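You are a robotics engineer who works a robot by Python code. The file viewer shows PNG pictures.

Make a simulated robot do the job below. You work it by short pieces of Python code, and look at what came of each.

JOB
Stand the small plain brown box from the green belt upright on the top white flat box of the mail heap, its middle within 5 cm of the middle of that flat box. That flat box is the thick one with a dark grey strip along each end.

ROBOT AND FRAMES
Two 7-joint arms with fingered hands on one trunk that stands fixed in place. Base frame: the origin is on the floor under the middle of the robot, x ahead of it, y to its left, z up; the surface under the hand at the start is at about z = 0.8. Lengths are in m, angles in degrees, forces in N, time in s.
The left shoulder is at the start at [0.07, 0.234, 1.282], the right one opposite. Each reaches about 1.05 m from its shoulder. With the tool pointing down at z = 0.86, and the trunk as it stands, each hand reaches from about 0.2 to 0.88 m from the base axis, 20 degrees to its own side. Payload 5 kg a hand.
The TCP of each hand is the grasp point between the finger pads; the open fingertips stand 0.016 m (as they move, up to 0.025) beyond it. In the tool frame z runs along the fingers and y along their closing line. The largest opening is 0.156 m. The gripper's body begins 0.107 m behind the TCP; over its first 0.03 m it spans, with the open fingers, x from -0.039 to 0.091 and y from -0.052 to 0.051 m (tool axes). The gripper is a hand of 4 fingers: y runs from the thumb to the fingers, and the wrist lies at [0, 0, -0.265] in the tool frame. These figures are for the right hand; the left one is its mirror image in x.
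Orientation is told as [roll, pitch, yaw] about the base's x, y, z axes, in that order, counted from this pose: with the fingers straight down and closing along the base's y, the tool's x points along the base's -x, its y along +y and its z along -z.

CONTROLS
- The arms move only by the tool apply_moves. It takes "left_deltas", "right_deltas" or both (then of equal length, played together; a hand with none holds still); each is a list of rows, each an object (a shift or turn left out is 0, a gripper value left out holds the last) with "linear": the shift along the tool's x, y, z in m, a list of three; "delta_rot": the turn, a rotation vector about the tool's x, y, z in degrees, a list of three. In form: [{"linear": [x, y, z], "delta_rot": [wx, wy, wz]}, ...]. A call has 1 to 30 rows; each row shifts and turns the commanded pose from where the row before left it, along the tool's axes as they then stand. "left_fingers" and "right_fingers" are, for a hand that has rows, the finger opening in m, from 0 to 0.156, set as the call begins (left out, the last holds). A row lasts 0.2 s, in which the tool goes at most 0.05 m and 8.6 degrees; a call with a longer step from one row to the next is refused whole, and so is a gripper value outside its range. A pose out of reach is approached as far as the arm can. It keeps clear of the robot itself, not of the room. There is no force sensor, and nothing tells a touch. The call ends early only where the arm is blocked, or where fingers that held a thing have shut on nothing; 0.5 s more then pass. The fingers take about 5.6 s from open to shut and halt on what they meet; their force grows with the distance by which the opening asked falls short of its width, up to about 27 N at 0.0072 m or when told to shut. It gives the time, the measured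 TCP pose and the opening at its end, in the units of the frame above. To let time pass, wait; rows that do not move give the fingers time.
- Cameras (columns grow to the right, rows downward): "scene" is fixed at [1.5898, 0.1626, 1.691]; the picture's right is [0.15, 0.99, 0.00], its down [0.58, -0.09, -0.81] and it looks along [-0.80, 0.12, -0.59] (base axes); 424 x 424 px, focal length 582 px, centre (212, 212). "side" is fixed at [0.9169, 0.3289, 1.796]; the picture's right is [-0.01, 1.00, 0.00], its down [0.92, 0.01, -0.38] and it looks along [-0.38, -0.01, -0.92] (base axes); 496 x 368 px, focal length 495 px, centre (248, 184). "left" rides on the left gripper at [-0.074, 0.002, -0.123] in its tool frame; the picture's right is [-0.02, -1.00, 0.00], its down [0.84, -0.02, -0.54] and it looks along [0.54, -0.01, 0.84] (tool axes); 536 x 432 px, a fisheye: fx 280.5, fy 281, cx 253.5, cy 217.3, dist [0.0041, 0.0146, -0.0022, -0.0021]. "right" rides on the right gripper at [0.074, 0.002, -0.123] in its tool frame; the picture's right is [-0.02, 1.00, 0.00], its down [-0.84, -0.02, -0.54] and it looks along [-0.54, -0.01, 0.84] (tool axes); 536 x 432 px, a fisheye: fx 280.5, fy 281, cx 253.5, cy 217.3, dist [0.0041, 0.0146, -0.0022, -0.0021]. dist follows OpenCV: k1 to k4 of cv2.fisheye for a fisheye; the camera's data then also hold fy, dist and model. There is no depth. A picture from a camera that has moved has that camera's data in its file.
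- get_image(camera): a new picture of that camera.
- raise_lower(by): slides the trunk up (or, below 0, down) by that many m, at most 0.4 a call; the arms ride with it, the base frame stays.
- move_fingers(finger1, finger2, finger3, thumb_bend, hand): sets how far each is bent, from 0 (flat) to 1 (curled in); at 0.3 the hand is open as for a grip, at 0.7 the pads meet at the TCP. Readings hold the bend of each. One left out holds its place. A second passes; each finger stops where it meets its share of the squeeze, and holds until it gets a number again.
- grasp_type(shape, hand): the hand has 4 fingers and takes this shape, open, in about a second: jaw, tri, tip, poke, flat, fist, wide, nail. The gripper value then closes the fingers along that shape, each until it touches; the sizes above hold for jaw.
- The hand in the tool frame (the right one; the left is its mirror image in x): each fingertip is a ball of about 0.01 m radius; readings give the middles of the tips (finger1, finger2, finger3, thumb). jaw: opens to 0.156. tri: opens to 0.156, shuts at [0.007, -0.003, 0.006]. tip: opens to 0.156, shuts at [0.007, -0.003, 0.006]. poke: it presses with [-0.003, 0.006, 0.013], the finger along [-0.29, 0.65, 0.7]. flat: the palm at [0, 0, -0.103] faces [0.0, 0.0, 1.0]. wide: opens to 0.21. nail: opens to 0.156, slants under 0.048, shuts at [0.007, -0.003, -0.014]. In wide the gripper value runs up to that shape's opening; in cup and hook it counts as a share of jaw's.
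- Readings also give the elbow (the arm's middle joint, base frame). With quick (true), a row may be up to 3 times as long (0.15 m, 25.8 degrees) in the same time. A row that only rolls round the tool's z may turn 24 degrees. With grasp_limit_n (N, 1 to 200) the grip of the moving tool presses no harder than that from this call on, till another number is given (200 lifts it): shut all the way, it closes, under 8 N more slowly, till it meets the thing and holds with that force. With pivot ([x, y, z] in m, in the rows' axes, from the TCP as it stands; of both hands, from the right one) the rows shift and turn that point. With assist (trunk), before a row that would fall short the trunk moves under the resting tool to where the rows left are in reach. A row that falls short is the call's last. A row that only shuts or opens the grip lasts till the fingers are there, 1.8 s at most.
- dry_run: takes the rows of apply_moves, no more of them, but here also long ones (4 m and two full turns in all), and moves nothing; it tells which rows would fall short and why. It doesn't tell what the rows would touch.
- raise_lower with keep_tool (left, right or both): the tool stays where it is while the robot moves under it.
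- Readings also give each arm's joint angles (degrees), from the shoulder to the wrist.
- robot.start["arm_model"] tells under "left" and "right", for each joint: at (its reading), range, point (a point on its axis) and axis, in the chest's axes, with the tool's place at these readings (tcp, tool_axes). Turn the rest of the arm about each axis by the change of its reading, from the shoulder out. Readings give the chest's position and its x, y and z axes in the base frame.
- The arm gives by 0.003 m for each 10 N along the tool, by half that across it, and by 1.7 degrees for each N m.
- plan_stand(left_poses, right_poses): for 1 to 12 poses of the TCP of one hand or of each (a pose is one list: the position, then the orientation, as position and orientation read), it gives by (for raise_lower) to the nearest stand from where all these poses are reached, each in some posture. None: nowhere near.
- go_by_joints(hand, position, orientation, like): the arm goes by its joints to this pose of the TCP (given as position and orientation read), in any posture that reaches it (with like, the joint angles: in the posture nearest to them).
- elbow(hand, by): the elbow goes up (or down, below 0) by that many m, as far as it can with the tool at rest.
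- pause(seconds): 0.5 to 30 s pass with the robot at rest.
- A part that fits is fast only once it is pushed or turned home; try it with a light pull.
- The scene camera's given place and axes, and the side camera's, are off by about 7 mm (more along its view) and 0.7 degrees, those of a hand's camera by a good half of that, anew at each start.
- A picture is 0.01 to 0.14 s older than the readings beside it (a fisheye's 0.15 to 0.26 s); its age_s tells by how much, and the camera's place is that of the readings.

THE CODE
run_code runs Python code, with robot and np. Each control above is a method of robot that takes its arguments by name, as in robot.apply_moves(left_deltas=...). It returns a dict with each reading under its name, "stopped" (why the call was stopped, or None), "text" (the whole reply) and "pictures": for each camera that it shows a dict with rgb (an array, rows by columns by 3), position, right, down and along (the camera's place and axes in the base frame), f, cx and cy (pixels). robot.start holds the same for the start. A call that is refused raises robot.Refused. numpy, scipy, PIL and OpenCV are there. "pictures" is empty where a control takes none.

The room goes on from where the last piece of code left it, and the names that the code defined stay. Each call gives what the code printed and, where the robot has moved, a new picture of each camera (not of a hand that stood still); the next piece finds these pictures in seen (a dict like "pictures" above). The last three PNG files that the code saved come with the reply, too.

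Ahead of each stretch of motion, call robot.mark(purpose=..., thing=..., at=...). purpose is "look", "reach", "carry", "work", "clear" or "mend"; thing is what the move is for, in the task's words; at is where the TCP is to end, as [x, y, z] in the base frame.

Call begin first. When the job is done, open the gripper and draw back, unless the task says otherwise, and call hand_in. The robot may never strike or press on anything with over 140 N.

Request:
begin()

```text
The code runs in /workdir/runs/start0.
time_s: 0.0
left_position: [0.4179, 0.6128, 1.1096]
left_orientation: [-0.1, 0.0, 0.0]
left_grip_width: 0.156
left_shape: jaw
left_bend: [0.3, 0.3, 0.3, 0.3]
left_fingertips: [[-0.0219, 0.088, 0.006], [0.022, 0.0883, 0.0056], [0.022, -0.0877, 0.0058], [-0.0214, -0.0879, 0.0057]]
left_joint angles: [27.4, 124.8, -42.8, 98.1, -60.5, 76.8, -106.0]
left_elbow: [0.0074, 0.5351, 1.4536]
right_position: [0.616, 0.0318, 1.1054]
right_orientation: [0.0, -0.1, 0.1]
right_grip_width: 0.1561
right_shape: jaw
right_bend: [0.3, 0.3, 0.3, 0.3]
right_fingertips: [[0.0223, 0.087, 0.0062], [-0.0217, 0.0872, 0.0062], [-0.022, -0.0873, 0.0057], [0.0219, -0.0864, 0.0058]]
right_joint angles: [73.6, 16.8, -61.0, 96.6, 75.7, -115.0, -17.4]
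right_elbow: [0.4073, -0.3102, 1.1987]
trunk travel left (down, up): [-0.668, 0.272]
chest position: [-0.0008, 0.0015, 1.2817]
chest axes: [[1.0, -0.0002, -0.0001], [0.0002, 1.0, -0.0002], [0.0001, 0.0002, 1.0]]
at 0 s; pictures: scene, right, left, side
```

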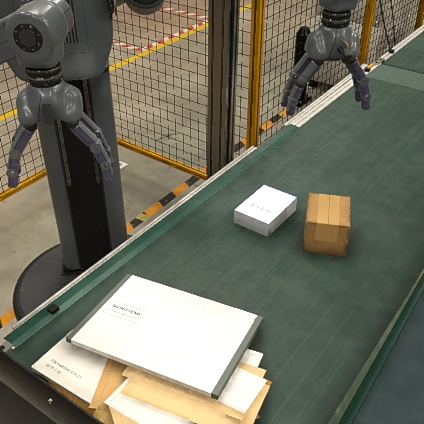

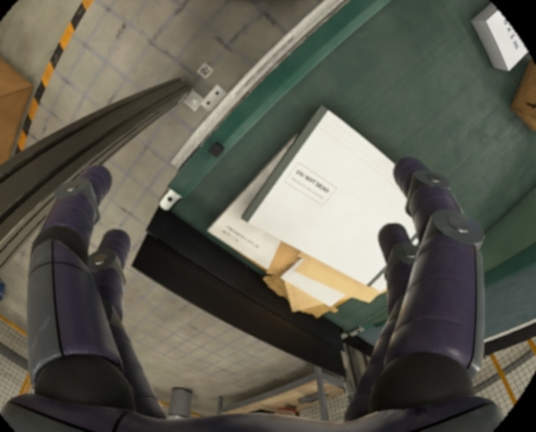

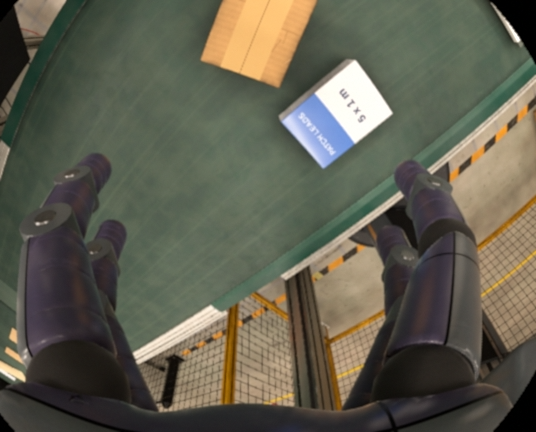

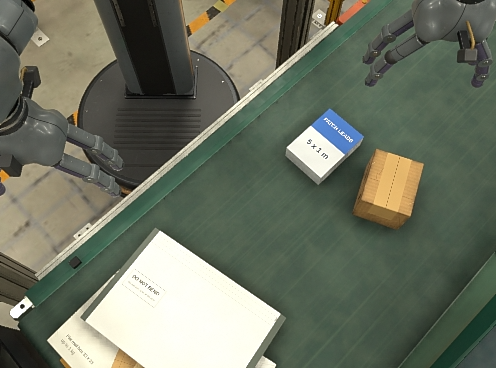

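```python
from PIL import Image
S=robot.start
print(S.keys())
P=S['pictures']
for k,v in P.items():
    print(k,{a:(b if a!='rgb' else b.shape) for a,b in v.items()})
print(S['arm_model'])
def crop(pic,box,s,name):
    im=Image.fromarray(pic['rgb']).crop(box); im=im.resize((im.width*s,im.height*s),Image.BICUBIC); im.save(name)
crop(P['scene'],(220,170,370,280),7,'a.png')
crop(P['side'],(275,95,435,245),6,'b.png')
crop(P['left'],(170,0,420,190),4,'c.png')
```

```text
dict_keys(['stopped', 'text', 'time_s', 'left_position', 'left_orientation', 'left_grip_width', 'left_shape', 'left_bend', 'left_fingertips', 'left_joint angles', 'left_elbow', 'right_position', 'right_orientation', 'right_grip_width', 'right_shape', 'right_bend', 'right_fingertips', 'right_joint angles', 'right_elbow', 'trunk travel left (down, up)', 'chest position', 'chest axes', 'pictures', 'arm_model'])
scene {'position': array([1.5898, 0.1626, 1.691 ]), 'right': array([0.1536, 0.9881, 0.    ]), 'down': array([ 0.5789, -0.09  , -0.8104]), 'along': array([-0.8008,  0.1245, -0.5859]), 'f': 582.5, 'cx': 212.0, 'cy': 212.0, 'age_s': 0.093, 'rgb': (424, 424, 3)}
right {'position': array([0.5415, 0.0335, 1.2283]), 'right': array([ 2.420e-02,  9.997e-01, -2.000e-04]), 'down': array([ 0.8384, -0.0202,  0.5446]), 'along': array([ 0.5444, -0.0134, -0.8386]), 'f': 280.5, 'cx': 253.5, 'cy': 217.3, 'fy': 281.0, 'dist': array([ 0.0041,  0.0146, -0.0022, -0.0021]), 'model': 'fisheye', 'age_s': 0.24, 'rgb': (432, 536, 3)}
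left {'position': array([0.4908, 0.6138, 1.2334]), 'right': array([ 2.290e-02, -9.997e-01,  5.000e-04]), 'down': array([-0.8388, -0.019 ,  0.5441]), 'along': array([-0.544 , -0.0129, -0.8391]), 'f': 280.5, 'cx': 253.5, 'cy': 217.3, 'fy': 281.0, 'dist': array([ 0.0041,  0.0146, -0.0022, -0.0021]), 'model': 'fisheye', 'age_s': 0.184, 'rgb': (432, 536, 3)}
side {'position': array([0.9169, 0.3289, 1.796 ]), 'right': array([-0.0145,  0.9999,  0.    ]), 'down': array([ 0.923 ,  0.0134, -0.3846]), 'along': array([-0.3846, -0.0056, -0.9231]), 'f': 494.7, 'cx': 248.0, 'cy': 184.0, 'age_s': 0.102, 'rgb': (368, 496, 3)}
{'left': {'at': [27.41, 124.84, -42.8, 98.15, -60.5, 76.84, -105.99], 'range': [[-66.0, 170.0], [-23.0, 147.0], [-147.0, 147.0], [2.0, 144.0], [-164.0, 164.0], [-115.0, 115.0], [-172.0, 172.0]], 'point': [[0.0698, 0.1567, 0.0001], [0.0698, 0.2333, 0.0001], [0.0421, 0.3198, 0.0536], [0.0072, 0.5344, 0.1733], [0.1295, 0.5991, 0.1583], [0.4172, 0.6109, 0.0929], [0.4172, 0.611, 0.0379]], 'axis': [[0.0, -1.0, -0.0002], [0.8877, -0.0001, 0.4605], [0.2631, -0.8206, -0.5073], [-0.3259, 0.4194, -0.8473], [-0.9362, -0.268, 0.2274], [-0.2751, 0.9614, 0.0005], [-0.0001, -0.0006, 1.0]], 'slides': [False, False, False, False, False, False, False], 'tcp': [0.4172, 0.6111, -0.1717], 'tool_axes': [[-1.0, 0.0004, -0.0001], [0.0004, 1.0, 0.0006], [0.0001, 0.0006, -1.0]]}, 'right': {'at': [73.59, 16.78, -60.98, 96.59, 75.72, -115.0, -17.4], 'range': [[-66.0, 170.0], [-23.0, 147.0], [-147.0, 147.0], [2.0, 144.0], [-164.0, 164.0], [-115.0, 115.0], [-172.0, 172.0]], 'point': [[0.0698, -0.1573, 0.0001], [0.0698, -0.2339, 0.0], [0.1667, -0.2643, -0.0285], [0.405, -0.3078, -0.082], [0.4731, -0.1971, -0.0322], [0.6157, 0.031, 0.0893], [0.6158, 0.031, 0.0343]], 'axis': [[0.0, -1.0, -0.0002], [-0.2823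, 0.0002, -0.9593], [0.9185, -0.2886, -0.2704], [0.1125, -0.4647, 0.8783], [0.2712, 0.8647, 0.4228], [0.9541, -0.2993, 0.0002], [0.0003, 0.0002, -1.0]], 'slides': [False, False, False, False, False, False, False], 'tcp': [0.6158, 0.0311, -0.1753], 'tool_axes': [[-1.0, 0.0002, -0.0003], [0.0002, 1.0, 0.0002], [0.0003, 0.0002, -1.0]]}}
at 0 s; pictures: a.png, b.png, c.png
```

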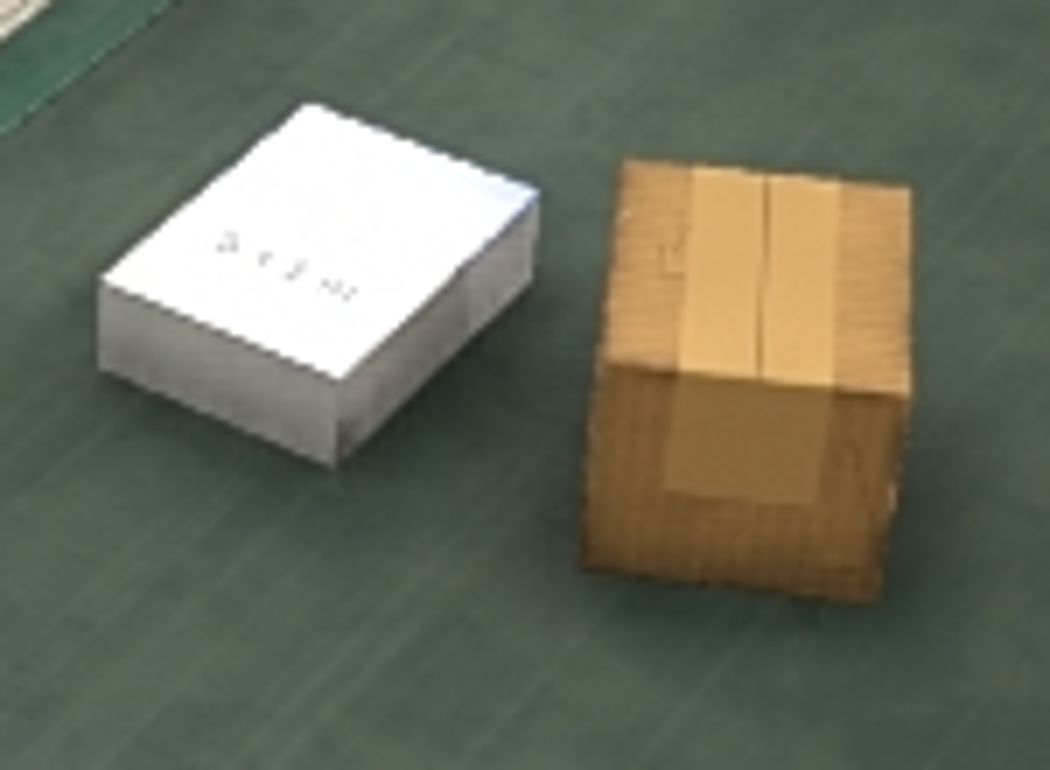

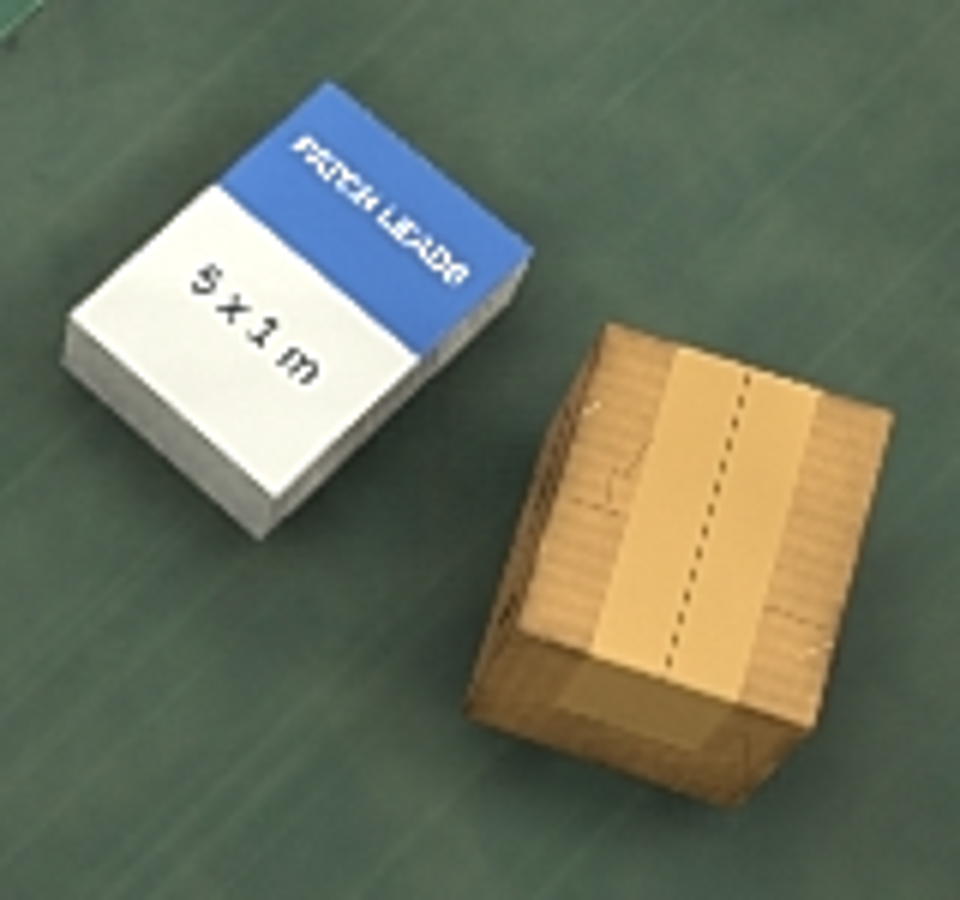

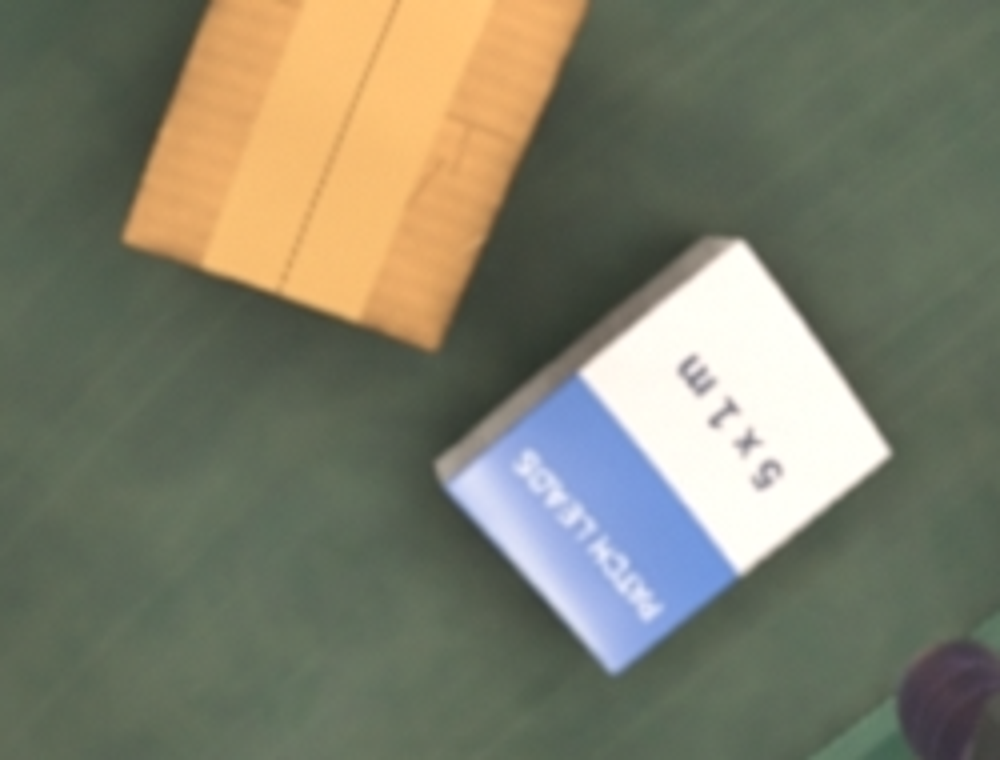

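```python
import cv2
def ray(pic,u,v):
    if pic.get('model')=='fisheye':
        K=np.array([[pic['f'],0,pic['cx']],[0,pic['fy'],pic['cy']],[0,0,1.]])
        x,y=cv2.fisheye.undistortPoints(np.array([[[u,v]]],float),K,np.array(pic['dist'],float))[0,0]
    else:
        x=(u-pic['cx'])/pic['f'];y=(v-pic['cy'])/pic['f']
    d=x*pic['right']+y*pic['down']+pic['along']
    return np.array(pic['position']),d/np.linalg.norm(d)
def proj(pic,p):
    q=np.array(p)-pic['position']; c=np.array([q@pic['right'],q@pic['down'],q@pic['along']])
    if pic.get('model')=='fisheye':
        r=np.hypot(c[0],c[1]); th=np.arctan2(r,c[2]); k=pic['dist']
        td=th*(1+k[0]*th**2+k[1]*th**4+k[2]*th**6+k[3]*th**8)
        return np.array([pic['cx']+pic['f']*td*c[0]/r,pic['cy']+pic['fy']*td*c[1]/r])
    return np.array([pic['cx']+pic['f']*c[0]/c[2],pic['cy']+pic['f']*c[1]/c[2]])
def tri(rays):
    A=np.zeros((3,3));b=np.zeros(3)
    for o,d in rays:
        M=np.eye(3)-np.outer(d,d);A+=M;b+=M@o
    p=np.linalg.solve(A,b)
    return p,[round(float(np.linalg.norm(np.cross(p-o,d))),4) for o,d in rays]
def onz(r,z):
    o,d=r; return o+d*(z-o[2])/d[2]
np.set_printoptions(precision=4,suppress=True)
sc=lambda x,y:ray(P['scene'],220+x/7,170+y/7)
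sd=lambda x,y:ray(P['side'],275+x/6,95+y/6)
lf=lambda x,y:ray(P['left'],170+x/4,0+y/4)
pts={'A':[sc(622,158),sd(607,322),lf(437,352)],
'B':[sc(912,188),sd(895,412),lf(122,241)],
'C':[sc(910,394),sd(814,727)],
'D':[sc(603,362),sd(519,628)],
'Cb':[sc(879,602),sd(738,808)],
'Db':[sc(582,568),sd(466,714)],
'w1':[sc(310,102),sd(329,80),lf(613,676)],
'w2':[sc(540,190),sd(534,250),lf(445,482)],
'w3':[sc(340,379),sd(275,497),lf(740,238)],
'w4':[sc(100,278),sd(70,317),lf(892,453)],
'w3b':[sc(335,468),sd(260,542)],
'w4b':[sc(99,367),sd(62,362)],
}
for k,r in pts.items(): print(k,*tri(r), tri(r[:2])[0])
crop(P['scene'],(20,260,290,424),4,'a.png')
crop(P['side'],(40,215,300,368),4,'b.png')
crop(P['right'],(190,90,440,330),4,'c.png')
```

```text
A [0.4539 0.5823 0.8904] [0.0025, 0.004, 0.0019] [0.4601 0.5801 0.8964]
B [0.487  0.6761 0.8904] [0.002, 0.0036, 0.0018] [0.4921 0.6739 0.8956]
C [0.6032 0.6342 0.8944] [0.0028, 0.0028] [0.6032 0.6342 0.8944]
D [0.57   0.5422 0.8931] [0.0032, 0.0032] [0.57   0.5422 0.8931]
Cb [0.6028 0.6354 0.8062] [0.002, 0.002] [0.6028 0.6354 0.8062]
Db [0.569  0.543  0.8049] [0.0025, 0.0025] [0.569  0.543  0.8049]
w1 [0.3295 0.5018 0.8413] [0.0029, 0.0038, 0.0019] [0.337  0.4996 0.848 ]
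w2 [0.4015 0.572  0.8425] [0.0029, 0.0033, 0.0014] [0.4068 0.5698 0.8478]
w3 [0.4985 0.4738 0.8389] [0.0031, 0.004, 0.0015] [0.5036 0.4725 0.8444]
w4 [0.4285 0.4026 0.8399] [0.0034, 0.0047, 0.0021] [0.4352 0.4016 0.8464]
w3b [0.5049 0.4724 0.8064] [0.0028, 0.0028] [0.5049 0.4724 0.8064]
w4b [0.4332 0.4021 0.8053] [0.0029, 0.0029] [0.4332 0.4021 0.8053]
at 0 s; pictures: a.png, b.png, c.png
```

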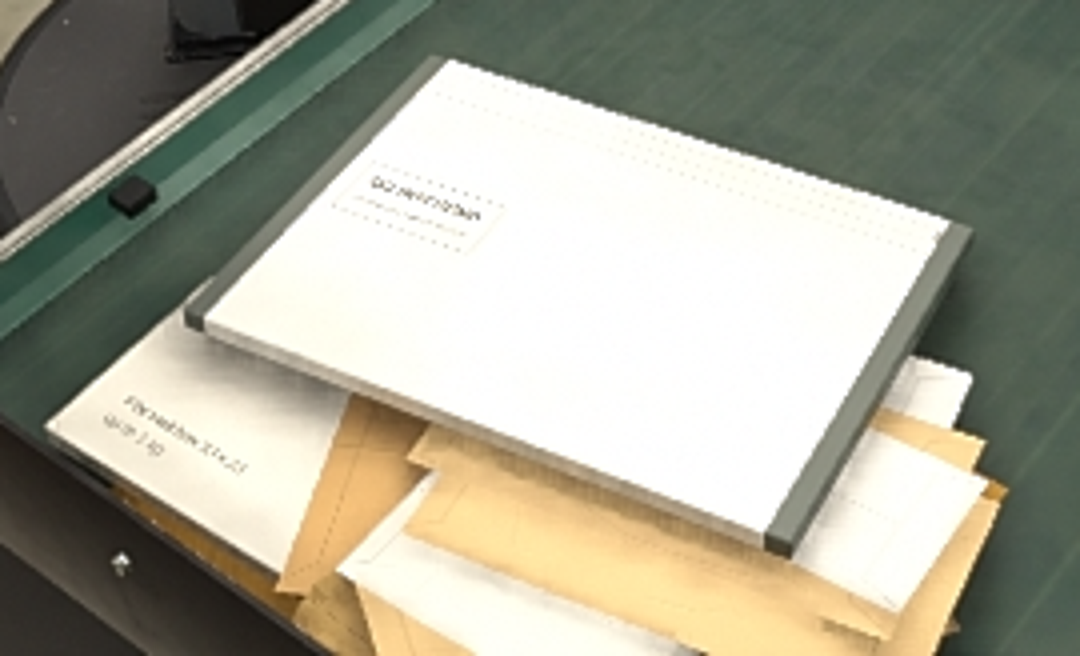

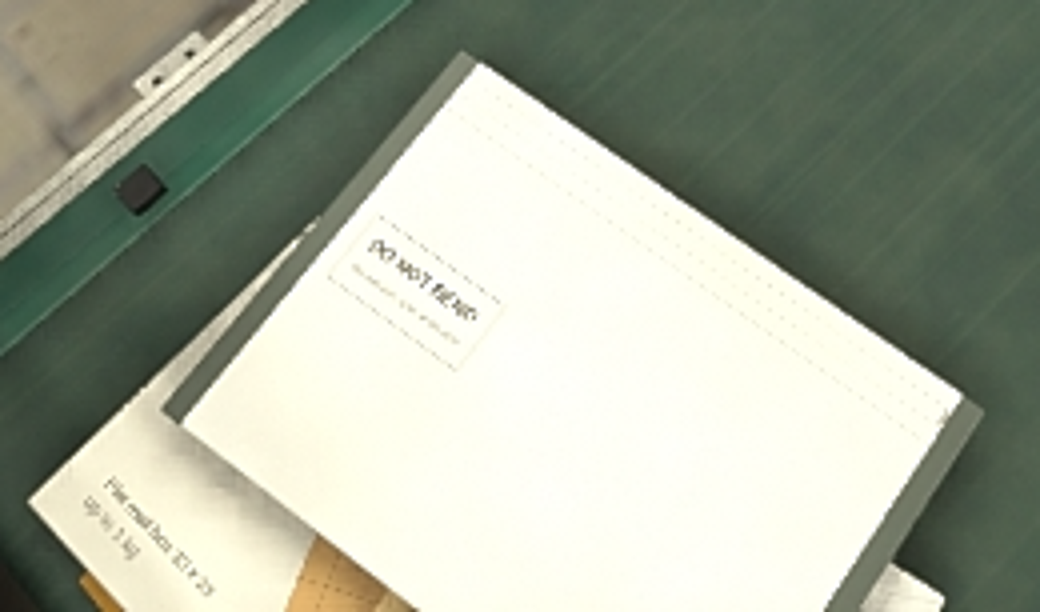

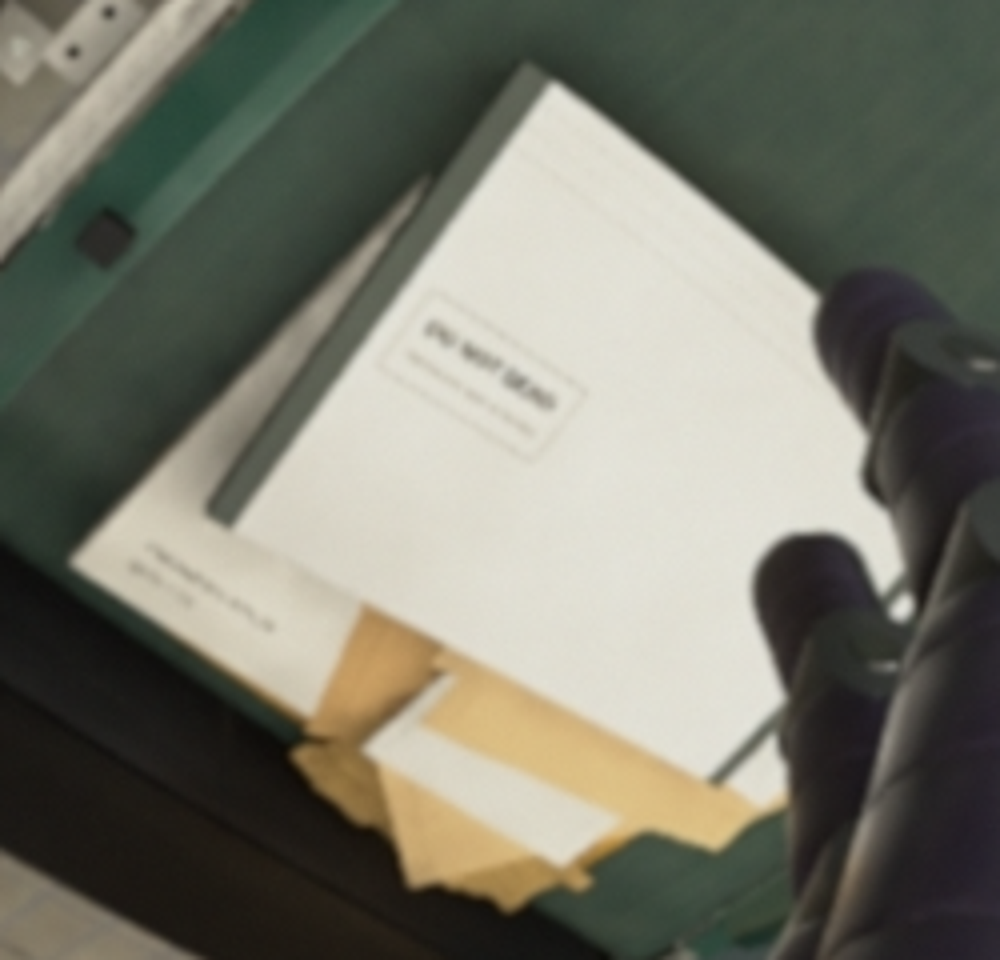

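```python
sc2=lambda x,y:ray(P['scene'],20+x/4,260+y/4)
sd2=lambda x,y:ray(P['side'],40+x/4,215+y/4)
rt2=lambda x,y:ray(P['right'],190+x/4,90+y/4)
pts2={'F1':[sc2(433,54),sd2(463,49),rt2(528,60)],
'F1i':[sc2(450,59),sd2(480,62),rt2(555,81)],
'F2':[sc2(974,229),sd2(986,411)],
'F2i':[sc2(950,221),sd2(963,397)],
'F3':[sc2(791,543)],
'F3i':[sc2(765,533),rt2(708,781)],
'F4':[sc2(185,312),sd2(161,409),rt2(207,511)],
'F4i':[sc2(204,318),sd2(180,423),rt2(230,527)],
'low':[sc2(45,425),sd2(27,499),rt2(69,562)],
'blk':[sc2(132,190),sd2(140,187),rt2(104,238)],
}
for k,r in pts2.items():
    if len(r)>1: print(k,*tri(r), tri(r[:2])[0])
```

```text
F1 [0.6116 0.1311 0.8272] [0.0035, 0.0044, 0.0012] [0.6106 0.1315 0.8262]
F1i [0.6189 0.1407 0.8288] [0.0039, 0.0044, 0.0008] [0.6178 0.1408 0.8276]
F2 [0.7879 0.3964 0.8299] [0.0039, 0.0039] [0.7879 0.3964 0.8299]
F2i [0.7817 0.3854 0.831 ] [0.004, 0.004] [0.7817 0.3854 0.831 ]
F3i [0.9642 0.26   0.8476] [0.0017, 0.0017] [0.9642 0.26   0.8476]
F4 [0.7939 0.0076 0.8404] [0.004, 0.0037, 0.0003] [0.7942 0.0076 0.8408]
F4i [0.8006 0.0173 0.8421] [0.0042, 0.0044, 0.0002] [0.8004 0.0173 0.8418]
low [ 0.8339 -0.0577  0.8185] [0.0041, 0.0042, 0.0001] [ 0.8336 -0.0578  0.8179]
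blk [ 0.6824 -0.0277  0.8166] [0.0043, 0.0047, 0.0004] [ 0.6823 -0.0276  0.8164]
at 0 s; pictures: none, as the robot has not moved
```

```python
from scipy.spatial.transform import Rotation as Rot
from PIL import ImageDraw
R0=np.diag([-1.,1,-1])
def Rof(o): return Rot.from_euler('xyz',o,degrees=True).as_matrix()@R0
def rpy(R): return Rot.from_matrix(R@R0.T).as_euler('xyz',degrees=True)
def tips(S,h): return np.array(S[h+'_position'])+np.array(S[h+'_fingertips'])@Rof(S[h+'_orientation']).T
def cropm(pic,box,s,name,pts=(),rad=None):
    im=Image.fromarray(pic['rgb']).crop(box); im=im.resize((im.width*s,im.height*s),Image.BICUBIC)
    d=ImageDraw.Draw(im)
    for p in pts:
        u,v=proj(pic,p); u=(u-box[0])*s; v=(v-box[1])*s
        r=4 if rad is None else rad*pic['f']/np.linalg.norm(p-pic['position'])*s
        d.ellipse([u-r,v-r,u+r,v+r],outline=(255,0,0))
    im.save(name)
T=list(tips(S,'left'))+list(tips(S,'right'))
cropm(P['scene'],(0,60,140,200),7,'a.png',T,0.01)
cropm(P['scene'],(265,0,395,130),7,'b.png',T,0.01)
cropm(P['side'],(0,0,496,220),3,'c.png',T,0.01)
```

```text
at 0 s; pictures: a.png, b.png, c.png
```

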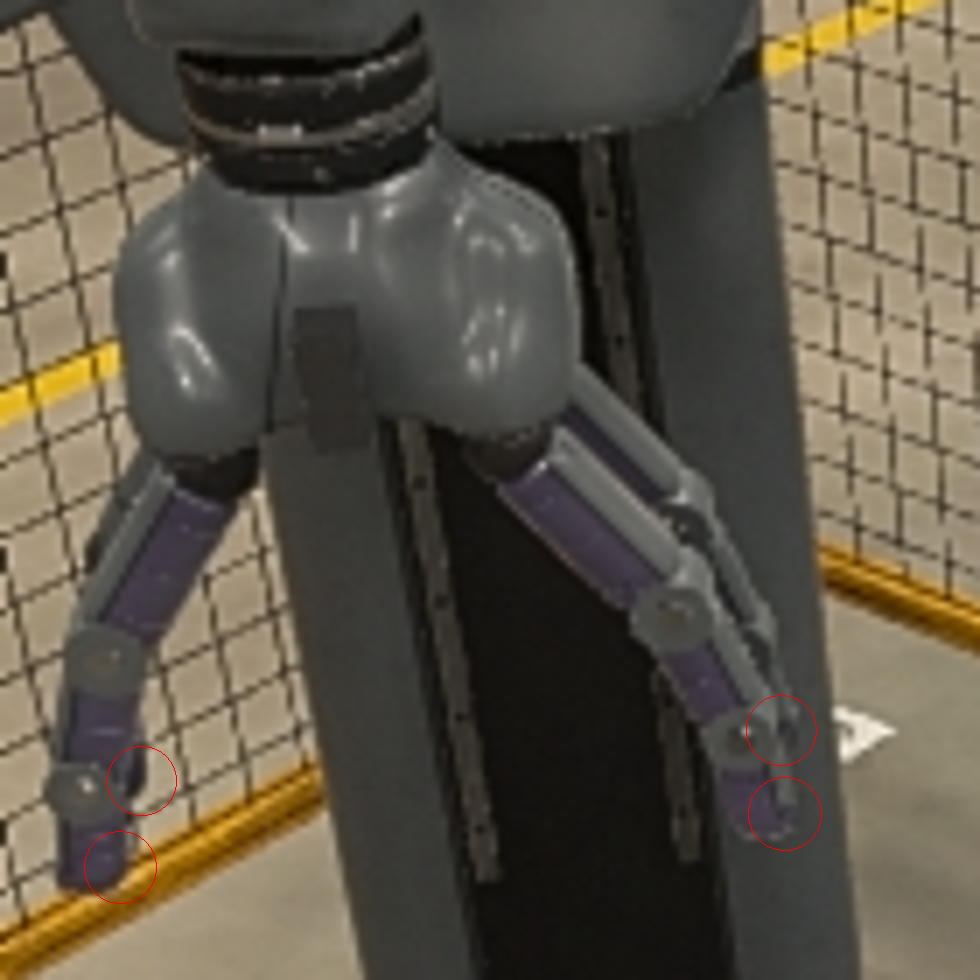

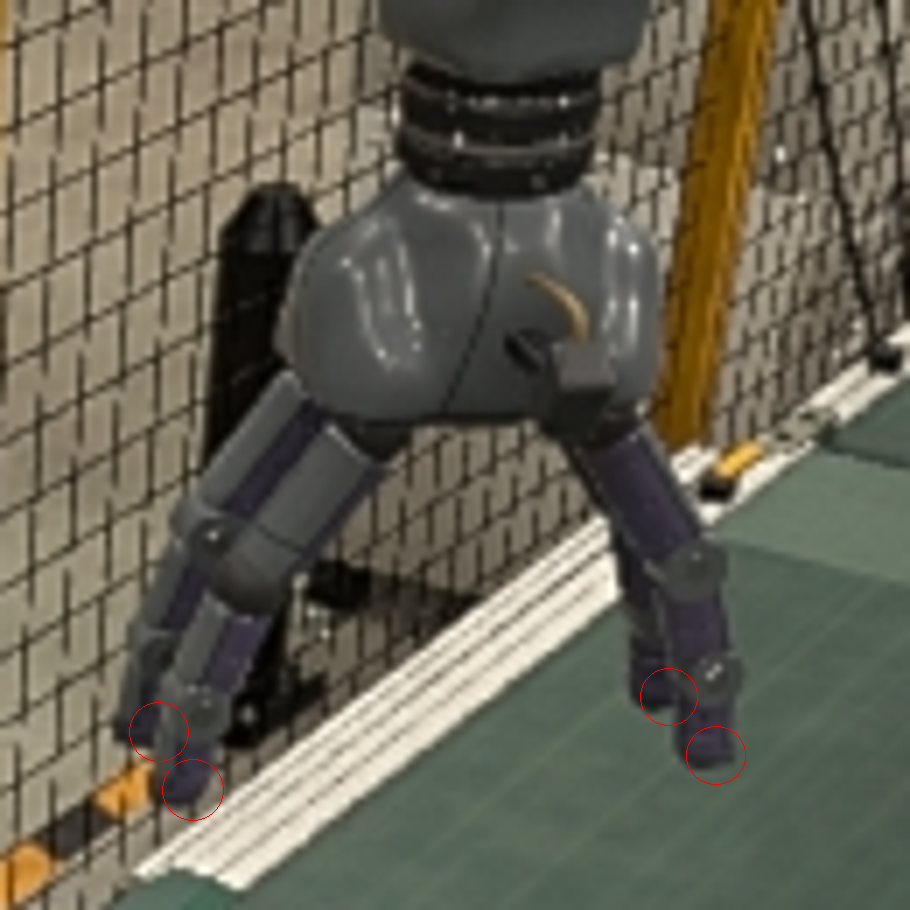

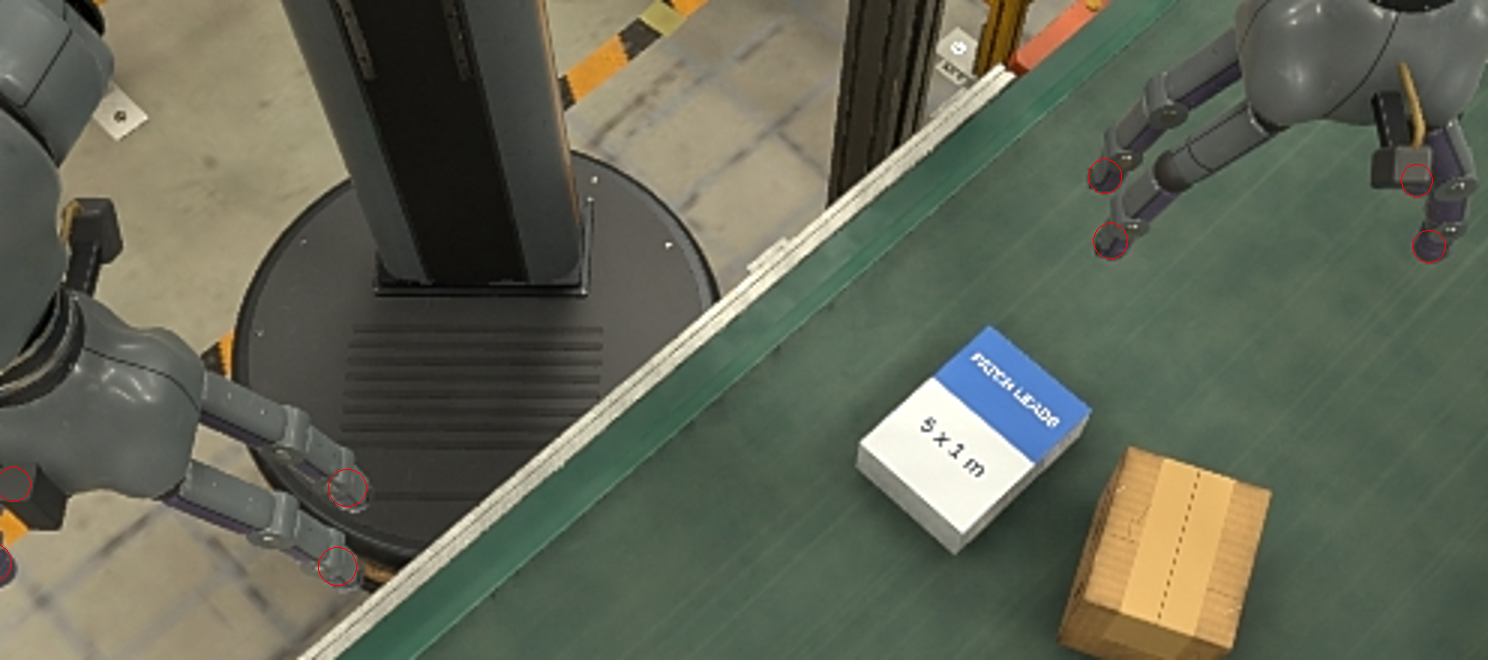

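```python
from scipy.optimize import least_squares
obs={
'A':{'scene':(220+622/7,170+158/7),'side':(275+607/6,95+322/6),'left':(170+437/4,352/4)},
'B':{'scene':(220+912/7,170+188/7),'side':(275+895/6,95+412/6),'left':(170+122/4,241/4)},
'C':{'scene':(220+910/7,170+394/7),'side':(275+814/6,95+727/6)},
'D':{'scene':(220+603/7,170+362/7),'side':(275+519/6,95+628/6)},
'Cb':{'scene':(220+879/7,170+602/7),'side':(275+738/6,95+808/6)},
'Db':{'scene':(220+582/7,170+568/7),'side':(275+466/6,95+714/6)},
'w1':{'scene':(220+310/7,170+102/7),'side':(275+329/6,95+80/6),'left':(170+613/4,676/4)},
'w2':{'scene':(220+540/7,170+190/7),'side':(275+534/6,95+250/6),'left':(170+445/4,482/4)},
'w3':{'scene':(220+340/7,170+379/7),'side':(275+275/6,95+497/6),'left':(170+740/4,238/4)},
'w4':{'scene':(220+100/7,170+278/7),'side':(275+70/6,95+317/6),'left':(170+892/4,453/4)},
}
s2=lambda x,y:(20+x/4,260+y/4); d2=lambda x,y:(40+x/4,215+y/4); r2=lambda x,y:(190+x/4,90+y/4)
obs.update({'F1':{'scene':s2(433,54),'side':d2(463,49),'right':r2(528,60)},
'F1i':{'scene':s2(450,59),'side':d2(480,62),'right':r2(555,81)},
'F2':{'scene':s2(974,229),'side':d2(986,411)},
'F2i':{'scene':s2(950,221),'side':d2(963,397)},
'F3i':{'scene':s2(765,533),'right':r2(708,781)},
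'F4':{'scene':s2(185,312),'side':d2(161,409),'right':r2(207,511)},
'F4i':{'scene':s2(204,318),'side':d2(180,423),'right':r2(230,527)},
'low':{'scene':s2(45,425),'side':d2(27,499),'right':r2(69,562)},
'blk':{'scene':s2(132,190),'side':d2(140,187),'right':r2(104,238)}})
def nearest(cam,uv):
    return min(T,key=lambda p:np.linalg.norm(proj(P[cam],p)-uv))
known=[('scene',(92/7,60+858/7)),('scene',(760/7,60+806/7)),('scene',(265+186/7,778/7)),('scene',(265+708/7,742/7)),
('side',(1105/3,179/3)),('side',(1111/3,244/3)),('side',(1430/3,247/3)),('side',(351/3,494/3)),('side',(342/3,572/3))]
known=[(c,np.array(uv),nearest(c,np.array(uv))) for c,uv in known]
cams=['scene','side','left','right']
def adj(pic,x):
    q=dict(pic); Rr=Rot.from_rotvec(x[3:]).as_matrix()
    q['position']=pic['position']+x[:3]
    for k in('right','down','along'): q[k]=Rr@pic[k]
    return q
names=list(obs)
X0=np.array([tri([ray(P[c],*uv) for c,uv in obs[n].items()])[0] for n in names])
def res(x):
    C={c:adj(P[c],x[6*i:6*i+6]) for i,c in enumerate(cams)}
    X=x[24:].reshape(-1,3); r=[]
    for i,c in enumerate(cams):
        s=1 if i<2 else .55
        r+=list(x[6*i:6*i+3]/(0.005*s))+list(x[6*i+3:6*i+6]/np.radians(0.45*s))
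    for n,p in zip(names,X):
        for c,uv in obs[n].items(): r+=list((proj(C[c],p)-uv)/0.6)
    for c,uv,p in known: r+=list((proj(C[c],p)-uv)/1.2)
    return np.array(r)
sol=least_squares(res,np.r_[np.zeros(24),X0.ravel()])
print(sol.cost); print(sol.x[:24].reshape(4,6))
CX={c:sol.x[6*i:6*i+6] for i,c in enumerate(cams)}
X=dict(zip(names,sol.x[24:].reshape(-1,3)))
for n in names: print(n,X[n])
bc=(X['A']+X['B']+X['C']+X['D'])/4
ey=(X['B']-X['A']+X['C']-X['D'])/2; ex=(X['D']-X['A']+X['C']-X['B'])/2
print('box top centre',bc,np.linalg.norm(ex),np.linalg.norm(ey),np.degrees(np.arctan2(ex[1],ex[0])),np.degrees(np.arctan2(-ey[0],ey[1])))
fc=(X['F1i']+X['F2i']+X['F3i']+X['F4i'])/4
FP=np.array([X[n] for n in names if n[0]=='F']); n_=np.linalg.svd(FP-FP.mean(0))[2][2]; n_*=np.sign(n_[2])
print('flat',fc,n_,np.degrees(np.arccos(n_[2])),(FP-fc)@n_)
def rows_between(p0,Ra,p1,Rb):
    return {'linear':list(Ra.T@(np.array(p1)-p0)),'delta_rot':list(np.degrees(Rot.from_matrix(Ra.T@Rb).as_rotvec()))}
def chain(poses):
    return [rows_between(*poses[i],*poses[i+1]) for i in range(len(poses)-1)]
p0=np.array(S['left_position']);Ra=Rof(S['left_orientation'])
for yw in(-19.5,-34,-50):
    Rg=Rof([0,0,-19.5]);Rp=Rof([0,0,yw])
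    poses=[(p0,Ra),(np.r_[bc[:2],0.96],Rg),(np.r_[bc[:2],0.855],Rg),(np.r_[bc[:2],0.96],Rg),(np.r_[fc[:2],0.96],Rp),(np.r_[fc[:2],0.89],Rp),(np.r_[fc[:2],1.05],Rp)]
    print(robot.dry_run(left_deltas=chain(poses))['text'])
```

```text
6.163521095029651
[[-0.0031  0.0055 -0.0014 -0.0008 -0.0028  0.0001]
 [-0.0005 -0.0017  0.0009 -0.0012  0.0012 -0.0029]
 [ 0.002   0.0013 -0.0001  0.0013 -0.0017  0.001 ]
 [-0.0029  0.0007 -0.0002  0.0005  0.0031 -0.0009]]
A [0.4545 0.5837 0.8881]
B [0.4879 0.6777 0.8882]
C [0.6006 0.6373 0.8884]
D [0.5668 0.545  0.8869]
Cb [0.6003 0.6383 0.7999]
Db [0.5659 0.5456 0.7984]
w1 [0.3294 0.5033 0.8383]
w2 [0.4021 0.5737 0.8399]
w3 [0.4998 0.4752 0.8377]
w4 [0.4295 0.4039 0.8386]
F1 [0.6086 0.1322 0.8229]
F1i [0.6159 0.142  0.8247]
F2 [0.7867 0.3978 0.8262]
F2i [0.7804 0.3868 0.8272]
F3i [0.9635 0.2636 0.8434]
F4 [0.7915 0.0081 0.837 ]
F4i [0.7982 0.0178 0.8387]
low [ 0.8313 -0.0574  0.8151]
blk [ 0.6794 -0.0274  0.8126]
box top centre [0.5275 0.611  0.8879] 0.11927792104856401 0.09901815767876487 -19.36878828794996 -19.804039329409456
flat [0.7895 0.2026 0.8335] [-0.0643  0.0274  0.9976] 4.007457803006458 [-0.0009  0.0007 -0.0018 -0.0006  0.0004 -0.002  -0.0004]
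every row is in reach
left fingertips at the last pose, as now bent (base frame): [[0.839, 0.277, 1.043], [0.797, 0.291, 1.043], [0.739, 0.125, 1.043], [0.78, 0.111, 1.043]]
every row is in reach
left fingertips at the last pose, as now bent (base frame): [[0.856, 0.262, 1.043], [0.82, 0.286, 1.043], [0.721, 0.14, 1.043], [0.758, 0.116, 1.043]]
every row is in reach
left fingertips at the last pose, as now bent (base frame): [[0.87, 0.241, 1.043], [0.842, 0.274, 1.043], [0.707, 0.161, 1.043], [0.735, 0.128, 1.043]]
at 0 s; pictures: scene, side
```

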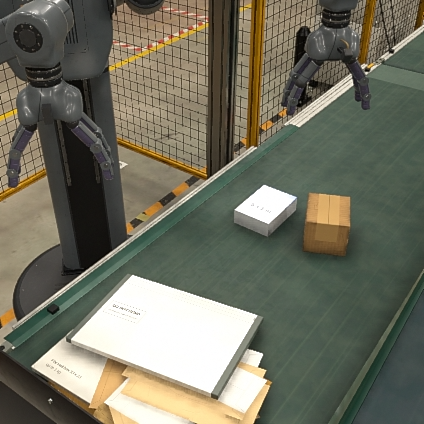

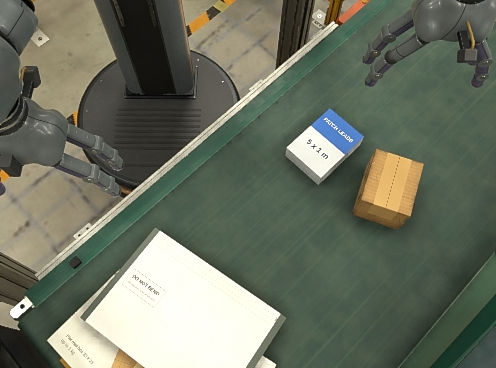

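```python
from scipy.spatial.transform import Slerp
cur=[np.array(S['left_position']),Rof(S['left_orientation'])]
def bez(ctrl,t):
    c=[np.array(p,float) for p in ctrl]
    while len(c)>1: c=[(1-t)*a+t*b for a,b in zip(c,c[1:])]
    return c[0]
def path(ctrl,R1,n,ease=True,rspan=(0,1)):
    ctrl=[cur[0]]+list(ctrl)
    tt=np.linspace(0,1,400);pp=np.array([bez(ctrl,t) for t in tt]);L=np.r_[0,np.cumsum(np.linalg.norm(np.diff(pp,axis=0),axis=1))]
    sl=Slerp([0,1],Rot.from_matrix([cur[1],R1])); out=[(cur[0],cur[1])]
    for i in range(1,n+1):
        s=i/n
        if ease: s=0.35*s+0.65*(3*s*s-2*s**3)
        t=np.interp(s*L[-1],L,tt)
        out.append((bez(ctrl,t),sl(float(np.clip((s-rspan[0])/(rspan[1]-rspan[0]),0,1))).as_matrix()))
    return out
def show(r):
    for k in('stopped','time_s','left_position','left_orientation','left_grip_width','left_bend','left_fingertips','left_joint angles','left_elbow','right_position','chest position'): print(k,r.get(k))
def run(poses,**kw):
    rows=chain(poses)
    r=robot.apply_moves(left_deltas=rows,**kw)
    cur[0],cur[1]=poses[-1]
    show(r); return r
Rg=Rof([0,0,-19.6])
pre=np.r_[bc[:2],0.955]
robot.mark(purpose='reach',thing='small plain brown box',at=[float(bc[0]),float(bc[1]),0.856])
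r=run(path([np.r_[bc[:2],1.06],pre],Rg,8,rspan=(0,.85)))
```

```text
stopped None
time_s 2.1
left_position [0.5273, 0.6101, 0.9548]
left_orientation [0.0, 0.2, -19.4]
left_grip_width 0.156
left_bend [0.3, 0.3, 0.3, 0.3]
left_fingertips [[-0.0219, 0.088, 0.006], [0.022, 0.0883, 0.0056], [0.022, -0.0877, 0.0058], [-0.0214, -0.0879, 0.0057]]
left_joint angles [-17.4, 99.5, -0.1, 81.3, -78.1, 74.2, -118.3]
left_elbow [0.1199, 0.5777, 1.3292]
right_position [0.6162, 0.0321, 1.1052]
chest position [0.0003, -0.0, 1.2824]
at 2 s; pictures: scene, left, side
```

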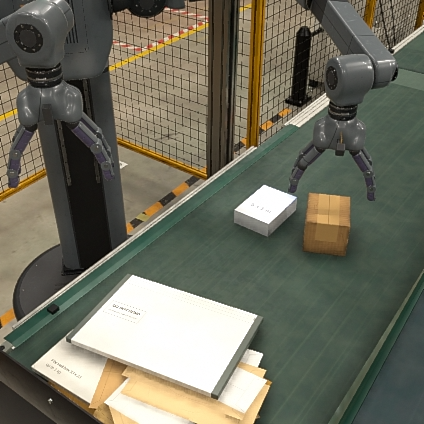

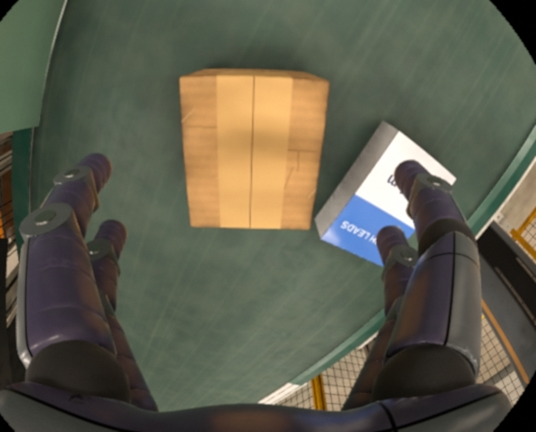

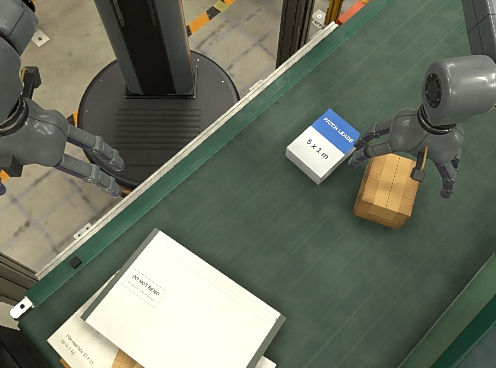

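```python
L=seen['left']
c4={'A':(310.5,229.5),'B':(190.5,226.5),'C':(179.5,77),'D':(329.5,81)}
for k,uv in c4.items():
    print(k,onz(ray(L,*uv),0.888),X[k])
print(np.mean([onz(ray(L,*uv),0.888) for uv in c4.values()],0))
cropm(L,(150,40,470,290),3,'a.png',[X[k] for k in('A','B','C','D','Cb','Db','w2','w3','w4')])
L1=L
```

```text
A [0.4535 0.5838 0.888 ] [0.4545 0.5837 0.8881]
B [0.4874 0.6785 0.888 ] [0.4879 0.6777 0.8882]
C [0.5998 0.6377 0.888 ] [0.6006 0.6373 0.8884]
D [0.5666 0.5443 0.888 ] [0.5668 0.545  0.8869]
[0.5268 0.6111 0.888 ]
at 2 s; pictures: a.png
```

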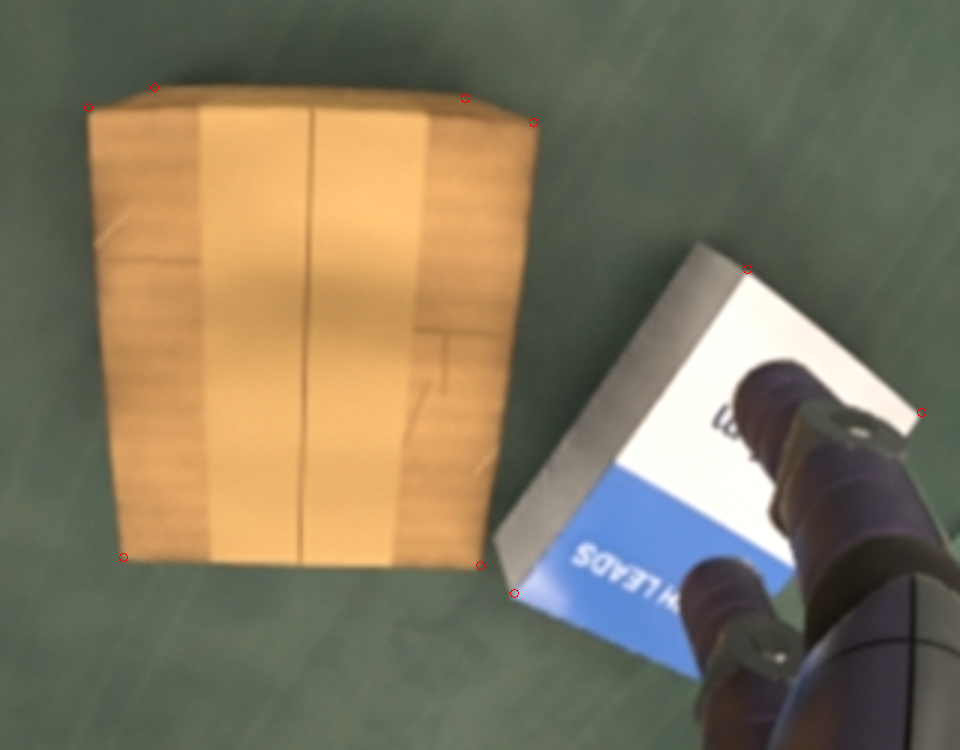

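```python
g=np.array([0.5272,0.6112,0.858])
r=run(path([g],Rg,6),left_fingers=0.128)
r=robot.apply_moves(left_deltas=[{}],left_fingers=0.0,grasp_limit_n=18); show(r)
```

```text
stopped None
time_s 3.8
left_position [0.5275, 0.6103, 0.8575]
left_orientation [0.0, 0.1, -19.4]
left_grip_width 0.1237
left_bend [0.37, 0.37, 0.37, 0.39]
left_fingertips [[-0.0222, 0.0726, 0.0064], [0.023, 0.0739, 0.0063], [0.0218, -0.0726, 0.0076], [-0.0223, -0.0728, 0.0057]]
left_joint angles [-43.2, 105.0, 8.7, 77.3, -69.0, 59.0, -121.0]
left_elbow [0.1596, 0.5699, 1.3311]
right_position [0.6162, 0.0321, 1.1053]
chest position [0.0002, -0.0, 1.2824]
stopped None
time_s 6.0
left_position [0.5273, 0.6105, 0.8573]
left_orientation [0.0, 0.0, -19.4]
left_grip_width 0.0919
left_bend [0.47, 0.47, 0.46, 0.46]
left_fingertips [[-0.0224, 0.0543, 0.0063], [0.0221, 0.0544, 0.0056], [0.0229, -0.0567, 0.0059], [-0.0218, -0.0575, 0.0058]]
left_joint angles [-43.1, 104.8, 8.7, 77.3, -69.1, 59.0, -121.1]
left_elbow [0.1585, 0.5714, 1.329]
right_position [0.6163, 0.0322, 1.1052]
chest position [0.0003, 0.0001, 1.2824]
at 6 s; pictures: scene, left, side
```

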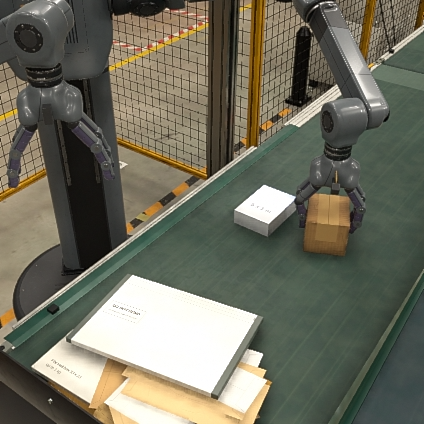

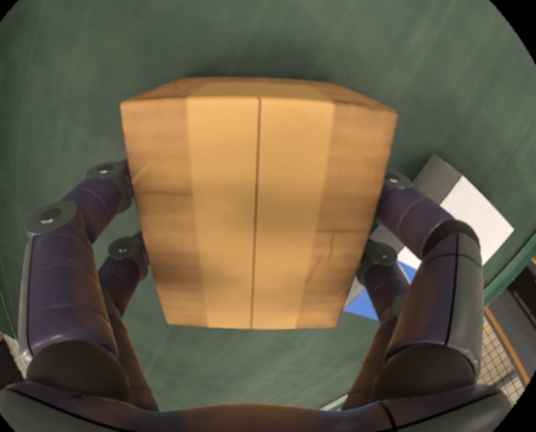

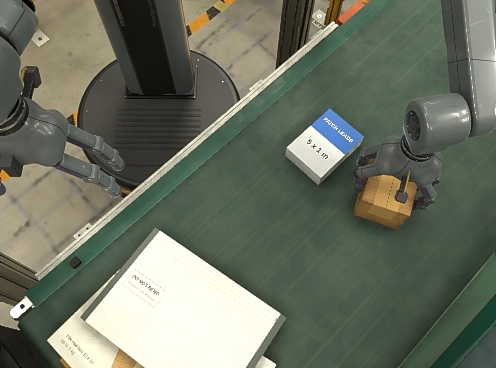

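```python
Lg=seen['left']
Rtilt=Rot.from_rotvec(np.cross([0,0,1],n_)/np.linalg.norm(np.cross([0,0,1],n_))*np.arccos(n_[2])).as_matrix()
Rp=Rtilt@Rof([0,0,-34])
place=fc+n_*0.0575
print(place,rpy(Rp))
robot.mark(purpose='carry',thing='small plain brown box',at=[float(v) for v in place])
r=run(path([g+[0,0,0.04],g+[0.006,-0.008,0.072]],Rg,5))
d=np.hstack([Lg['rgb'],robot.get_image(camera='left')['pictures']['left']['rgb']]);Image.fromarray(d).save('a.png')
```

```text
[0.7858 0.2041 0.8909] [  0.7593  -3.935  -34.0261]
stopped None
time_s 7.4
left_position [0.5319, 0.6014, 0.9299]
left_orientation [0.1, 0.1, -19.4]
left_grip_width 0.0918
left_bend [0.47, 0.47, 0.46, 0.46]
left_fingertips [[-0.0224, 0.0543, 0.0063], [0.0221, 0.0544, 0.0056], [0.0229, -0.0567, 0.0059], [-0.0218, -0.0575, 0.0058]]
left_joint angles [-25.9, 102.1, 3.3, 81.1, -75.0, 69.5, -117.9]
left_elbow [0.1325, 0.5775, 1.338]
right_position [0.6164, 0.0321, 1.1051]
chest position [0.0004, -0.0001, 1.2824]
at 7 s; pictures: scene, left, side, a.png
```

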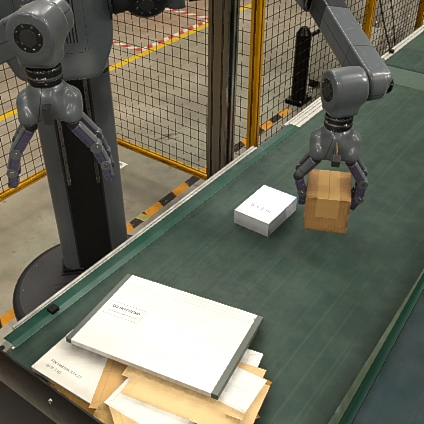

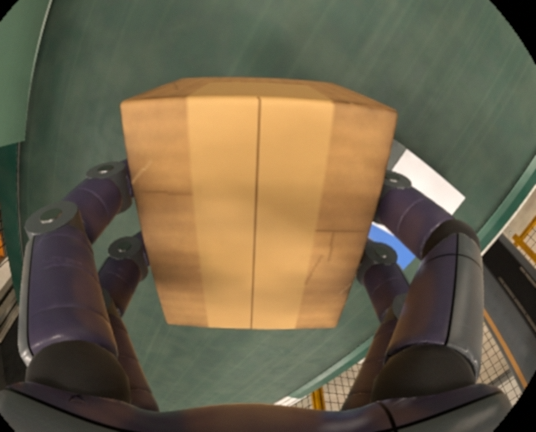

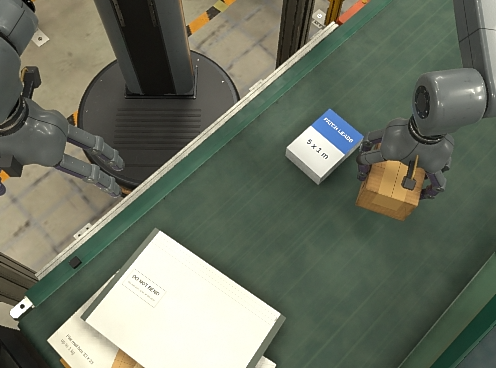

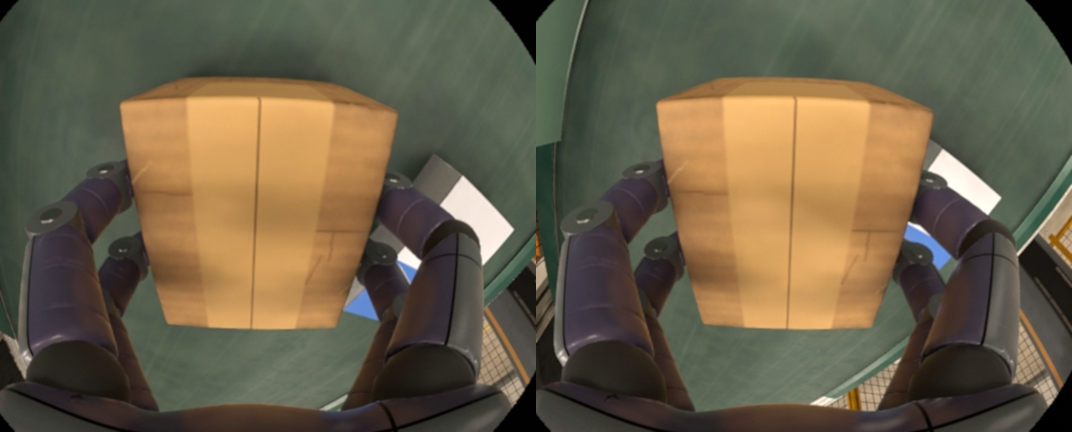

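```python
above=place+n_*0.03
poses=path([cur[0]+[0.03,-0.05,0.05],above+[-0.02,0.03,0.06],above],Rp,18,rspan=(0.05,.9))
print(max(np.linalg.norm(x['linear']) for x in chain(poses)))
t=robot.dry_run(left_deltas=chain(poses))['text'];print(t)
if 'every row is in reach' in t: r=run(poses)
```

```text
0.0356221078306471
left hand would fall short: row 14, 15, 16, 17, 18 (row 14: joint 1, 2 at its end (1 is at the shoulder); short by 0.004 m and 0.0 degrees; another posture of the arm reaches the last pose; with assist the robot looks for a place from which the rows are in reach)
left fingertips at the last pose, as now bent (base frame): [[0.832, 0.236, 0.917], [0.795, 0.261, 0.914], [0.733, 0.169, 0.912], [0.77, 0.144, 0.915]]
at 7 s; pictures: scene, side
```

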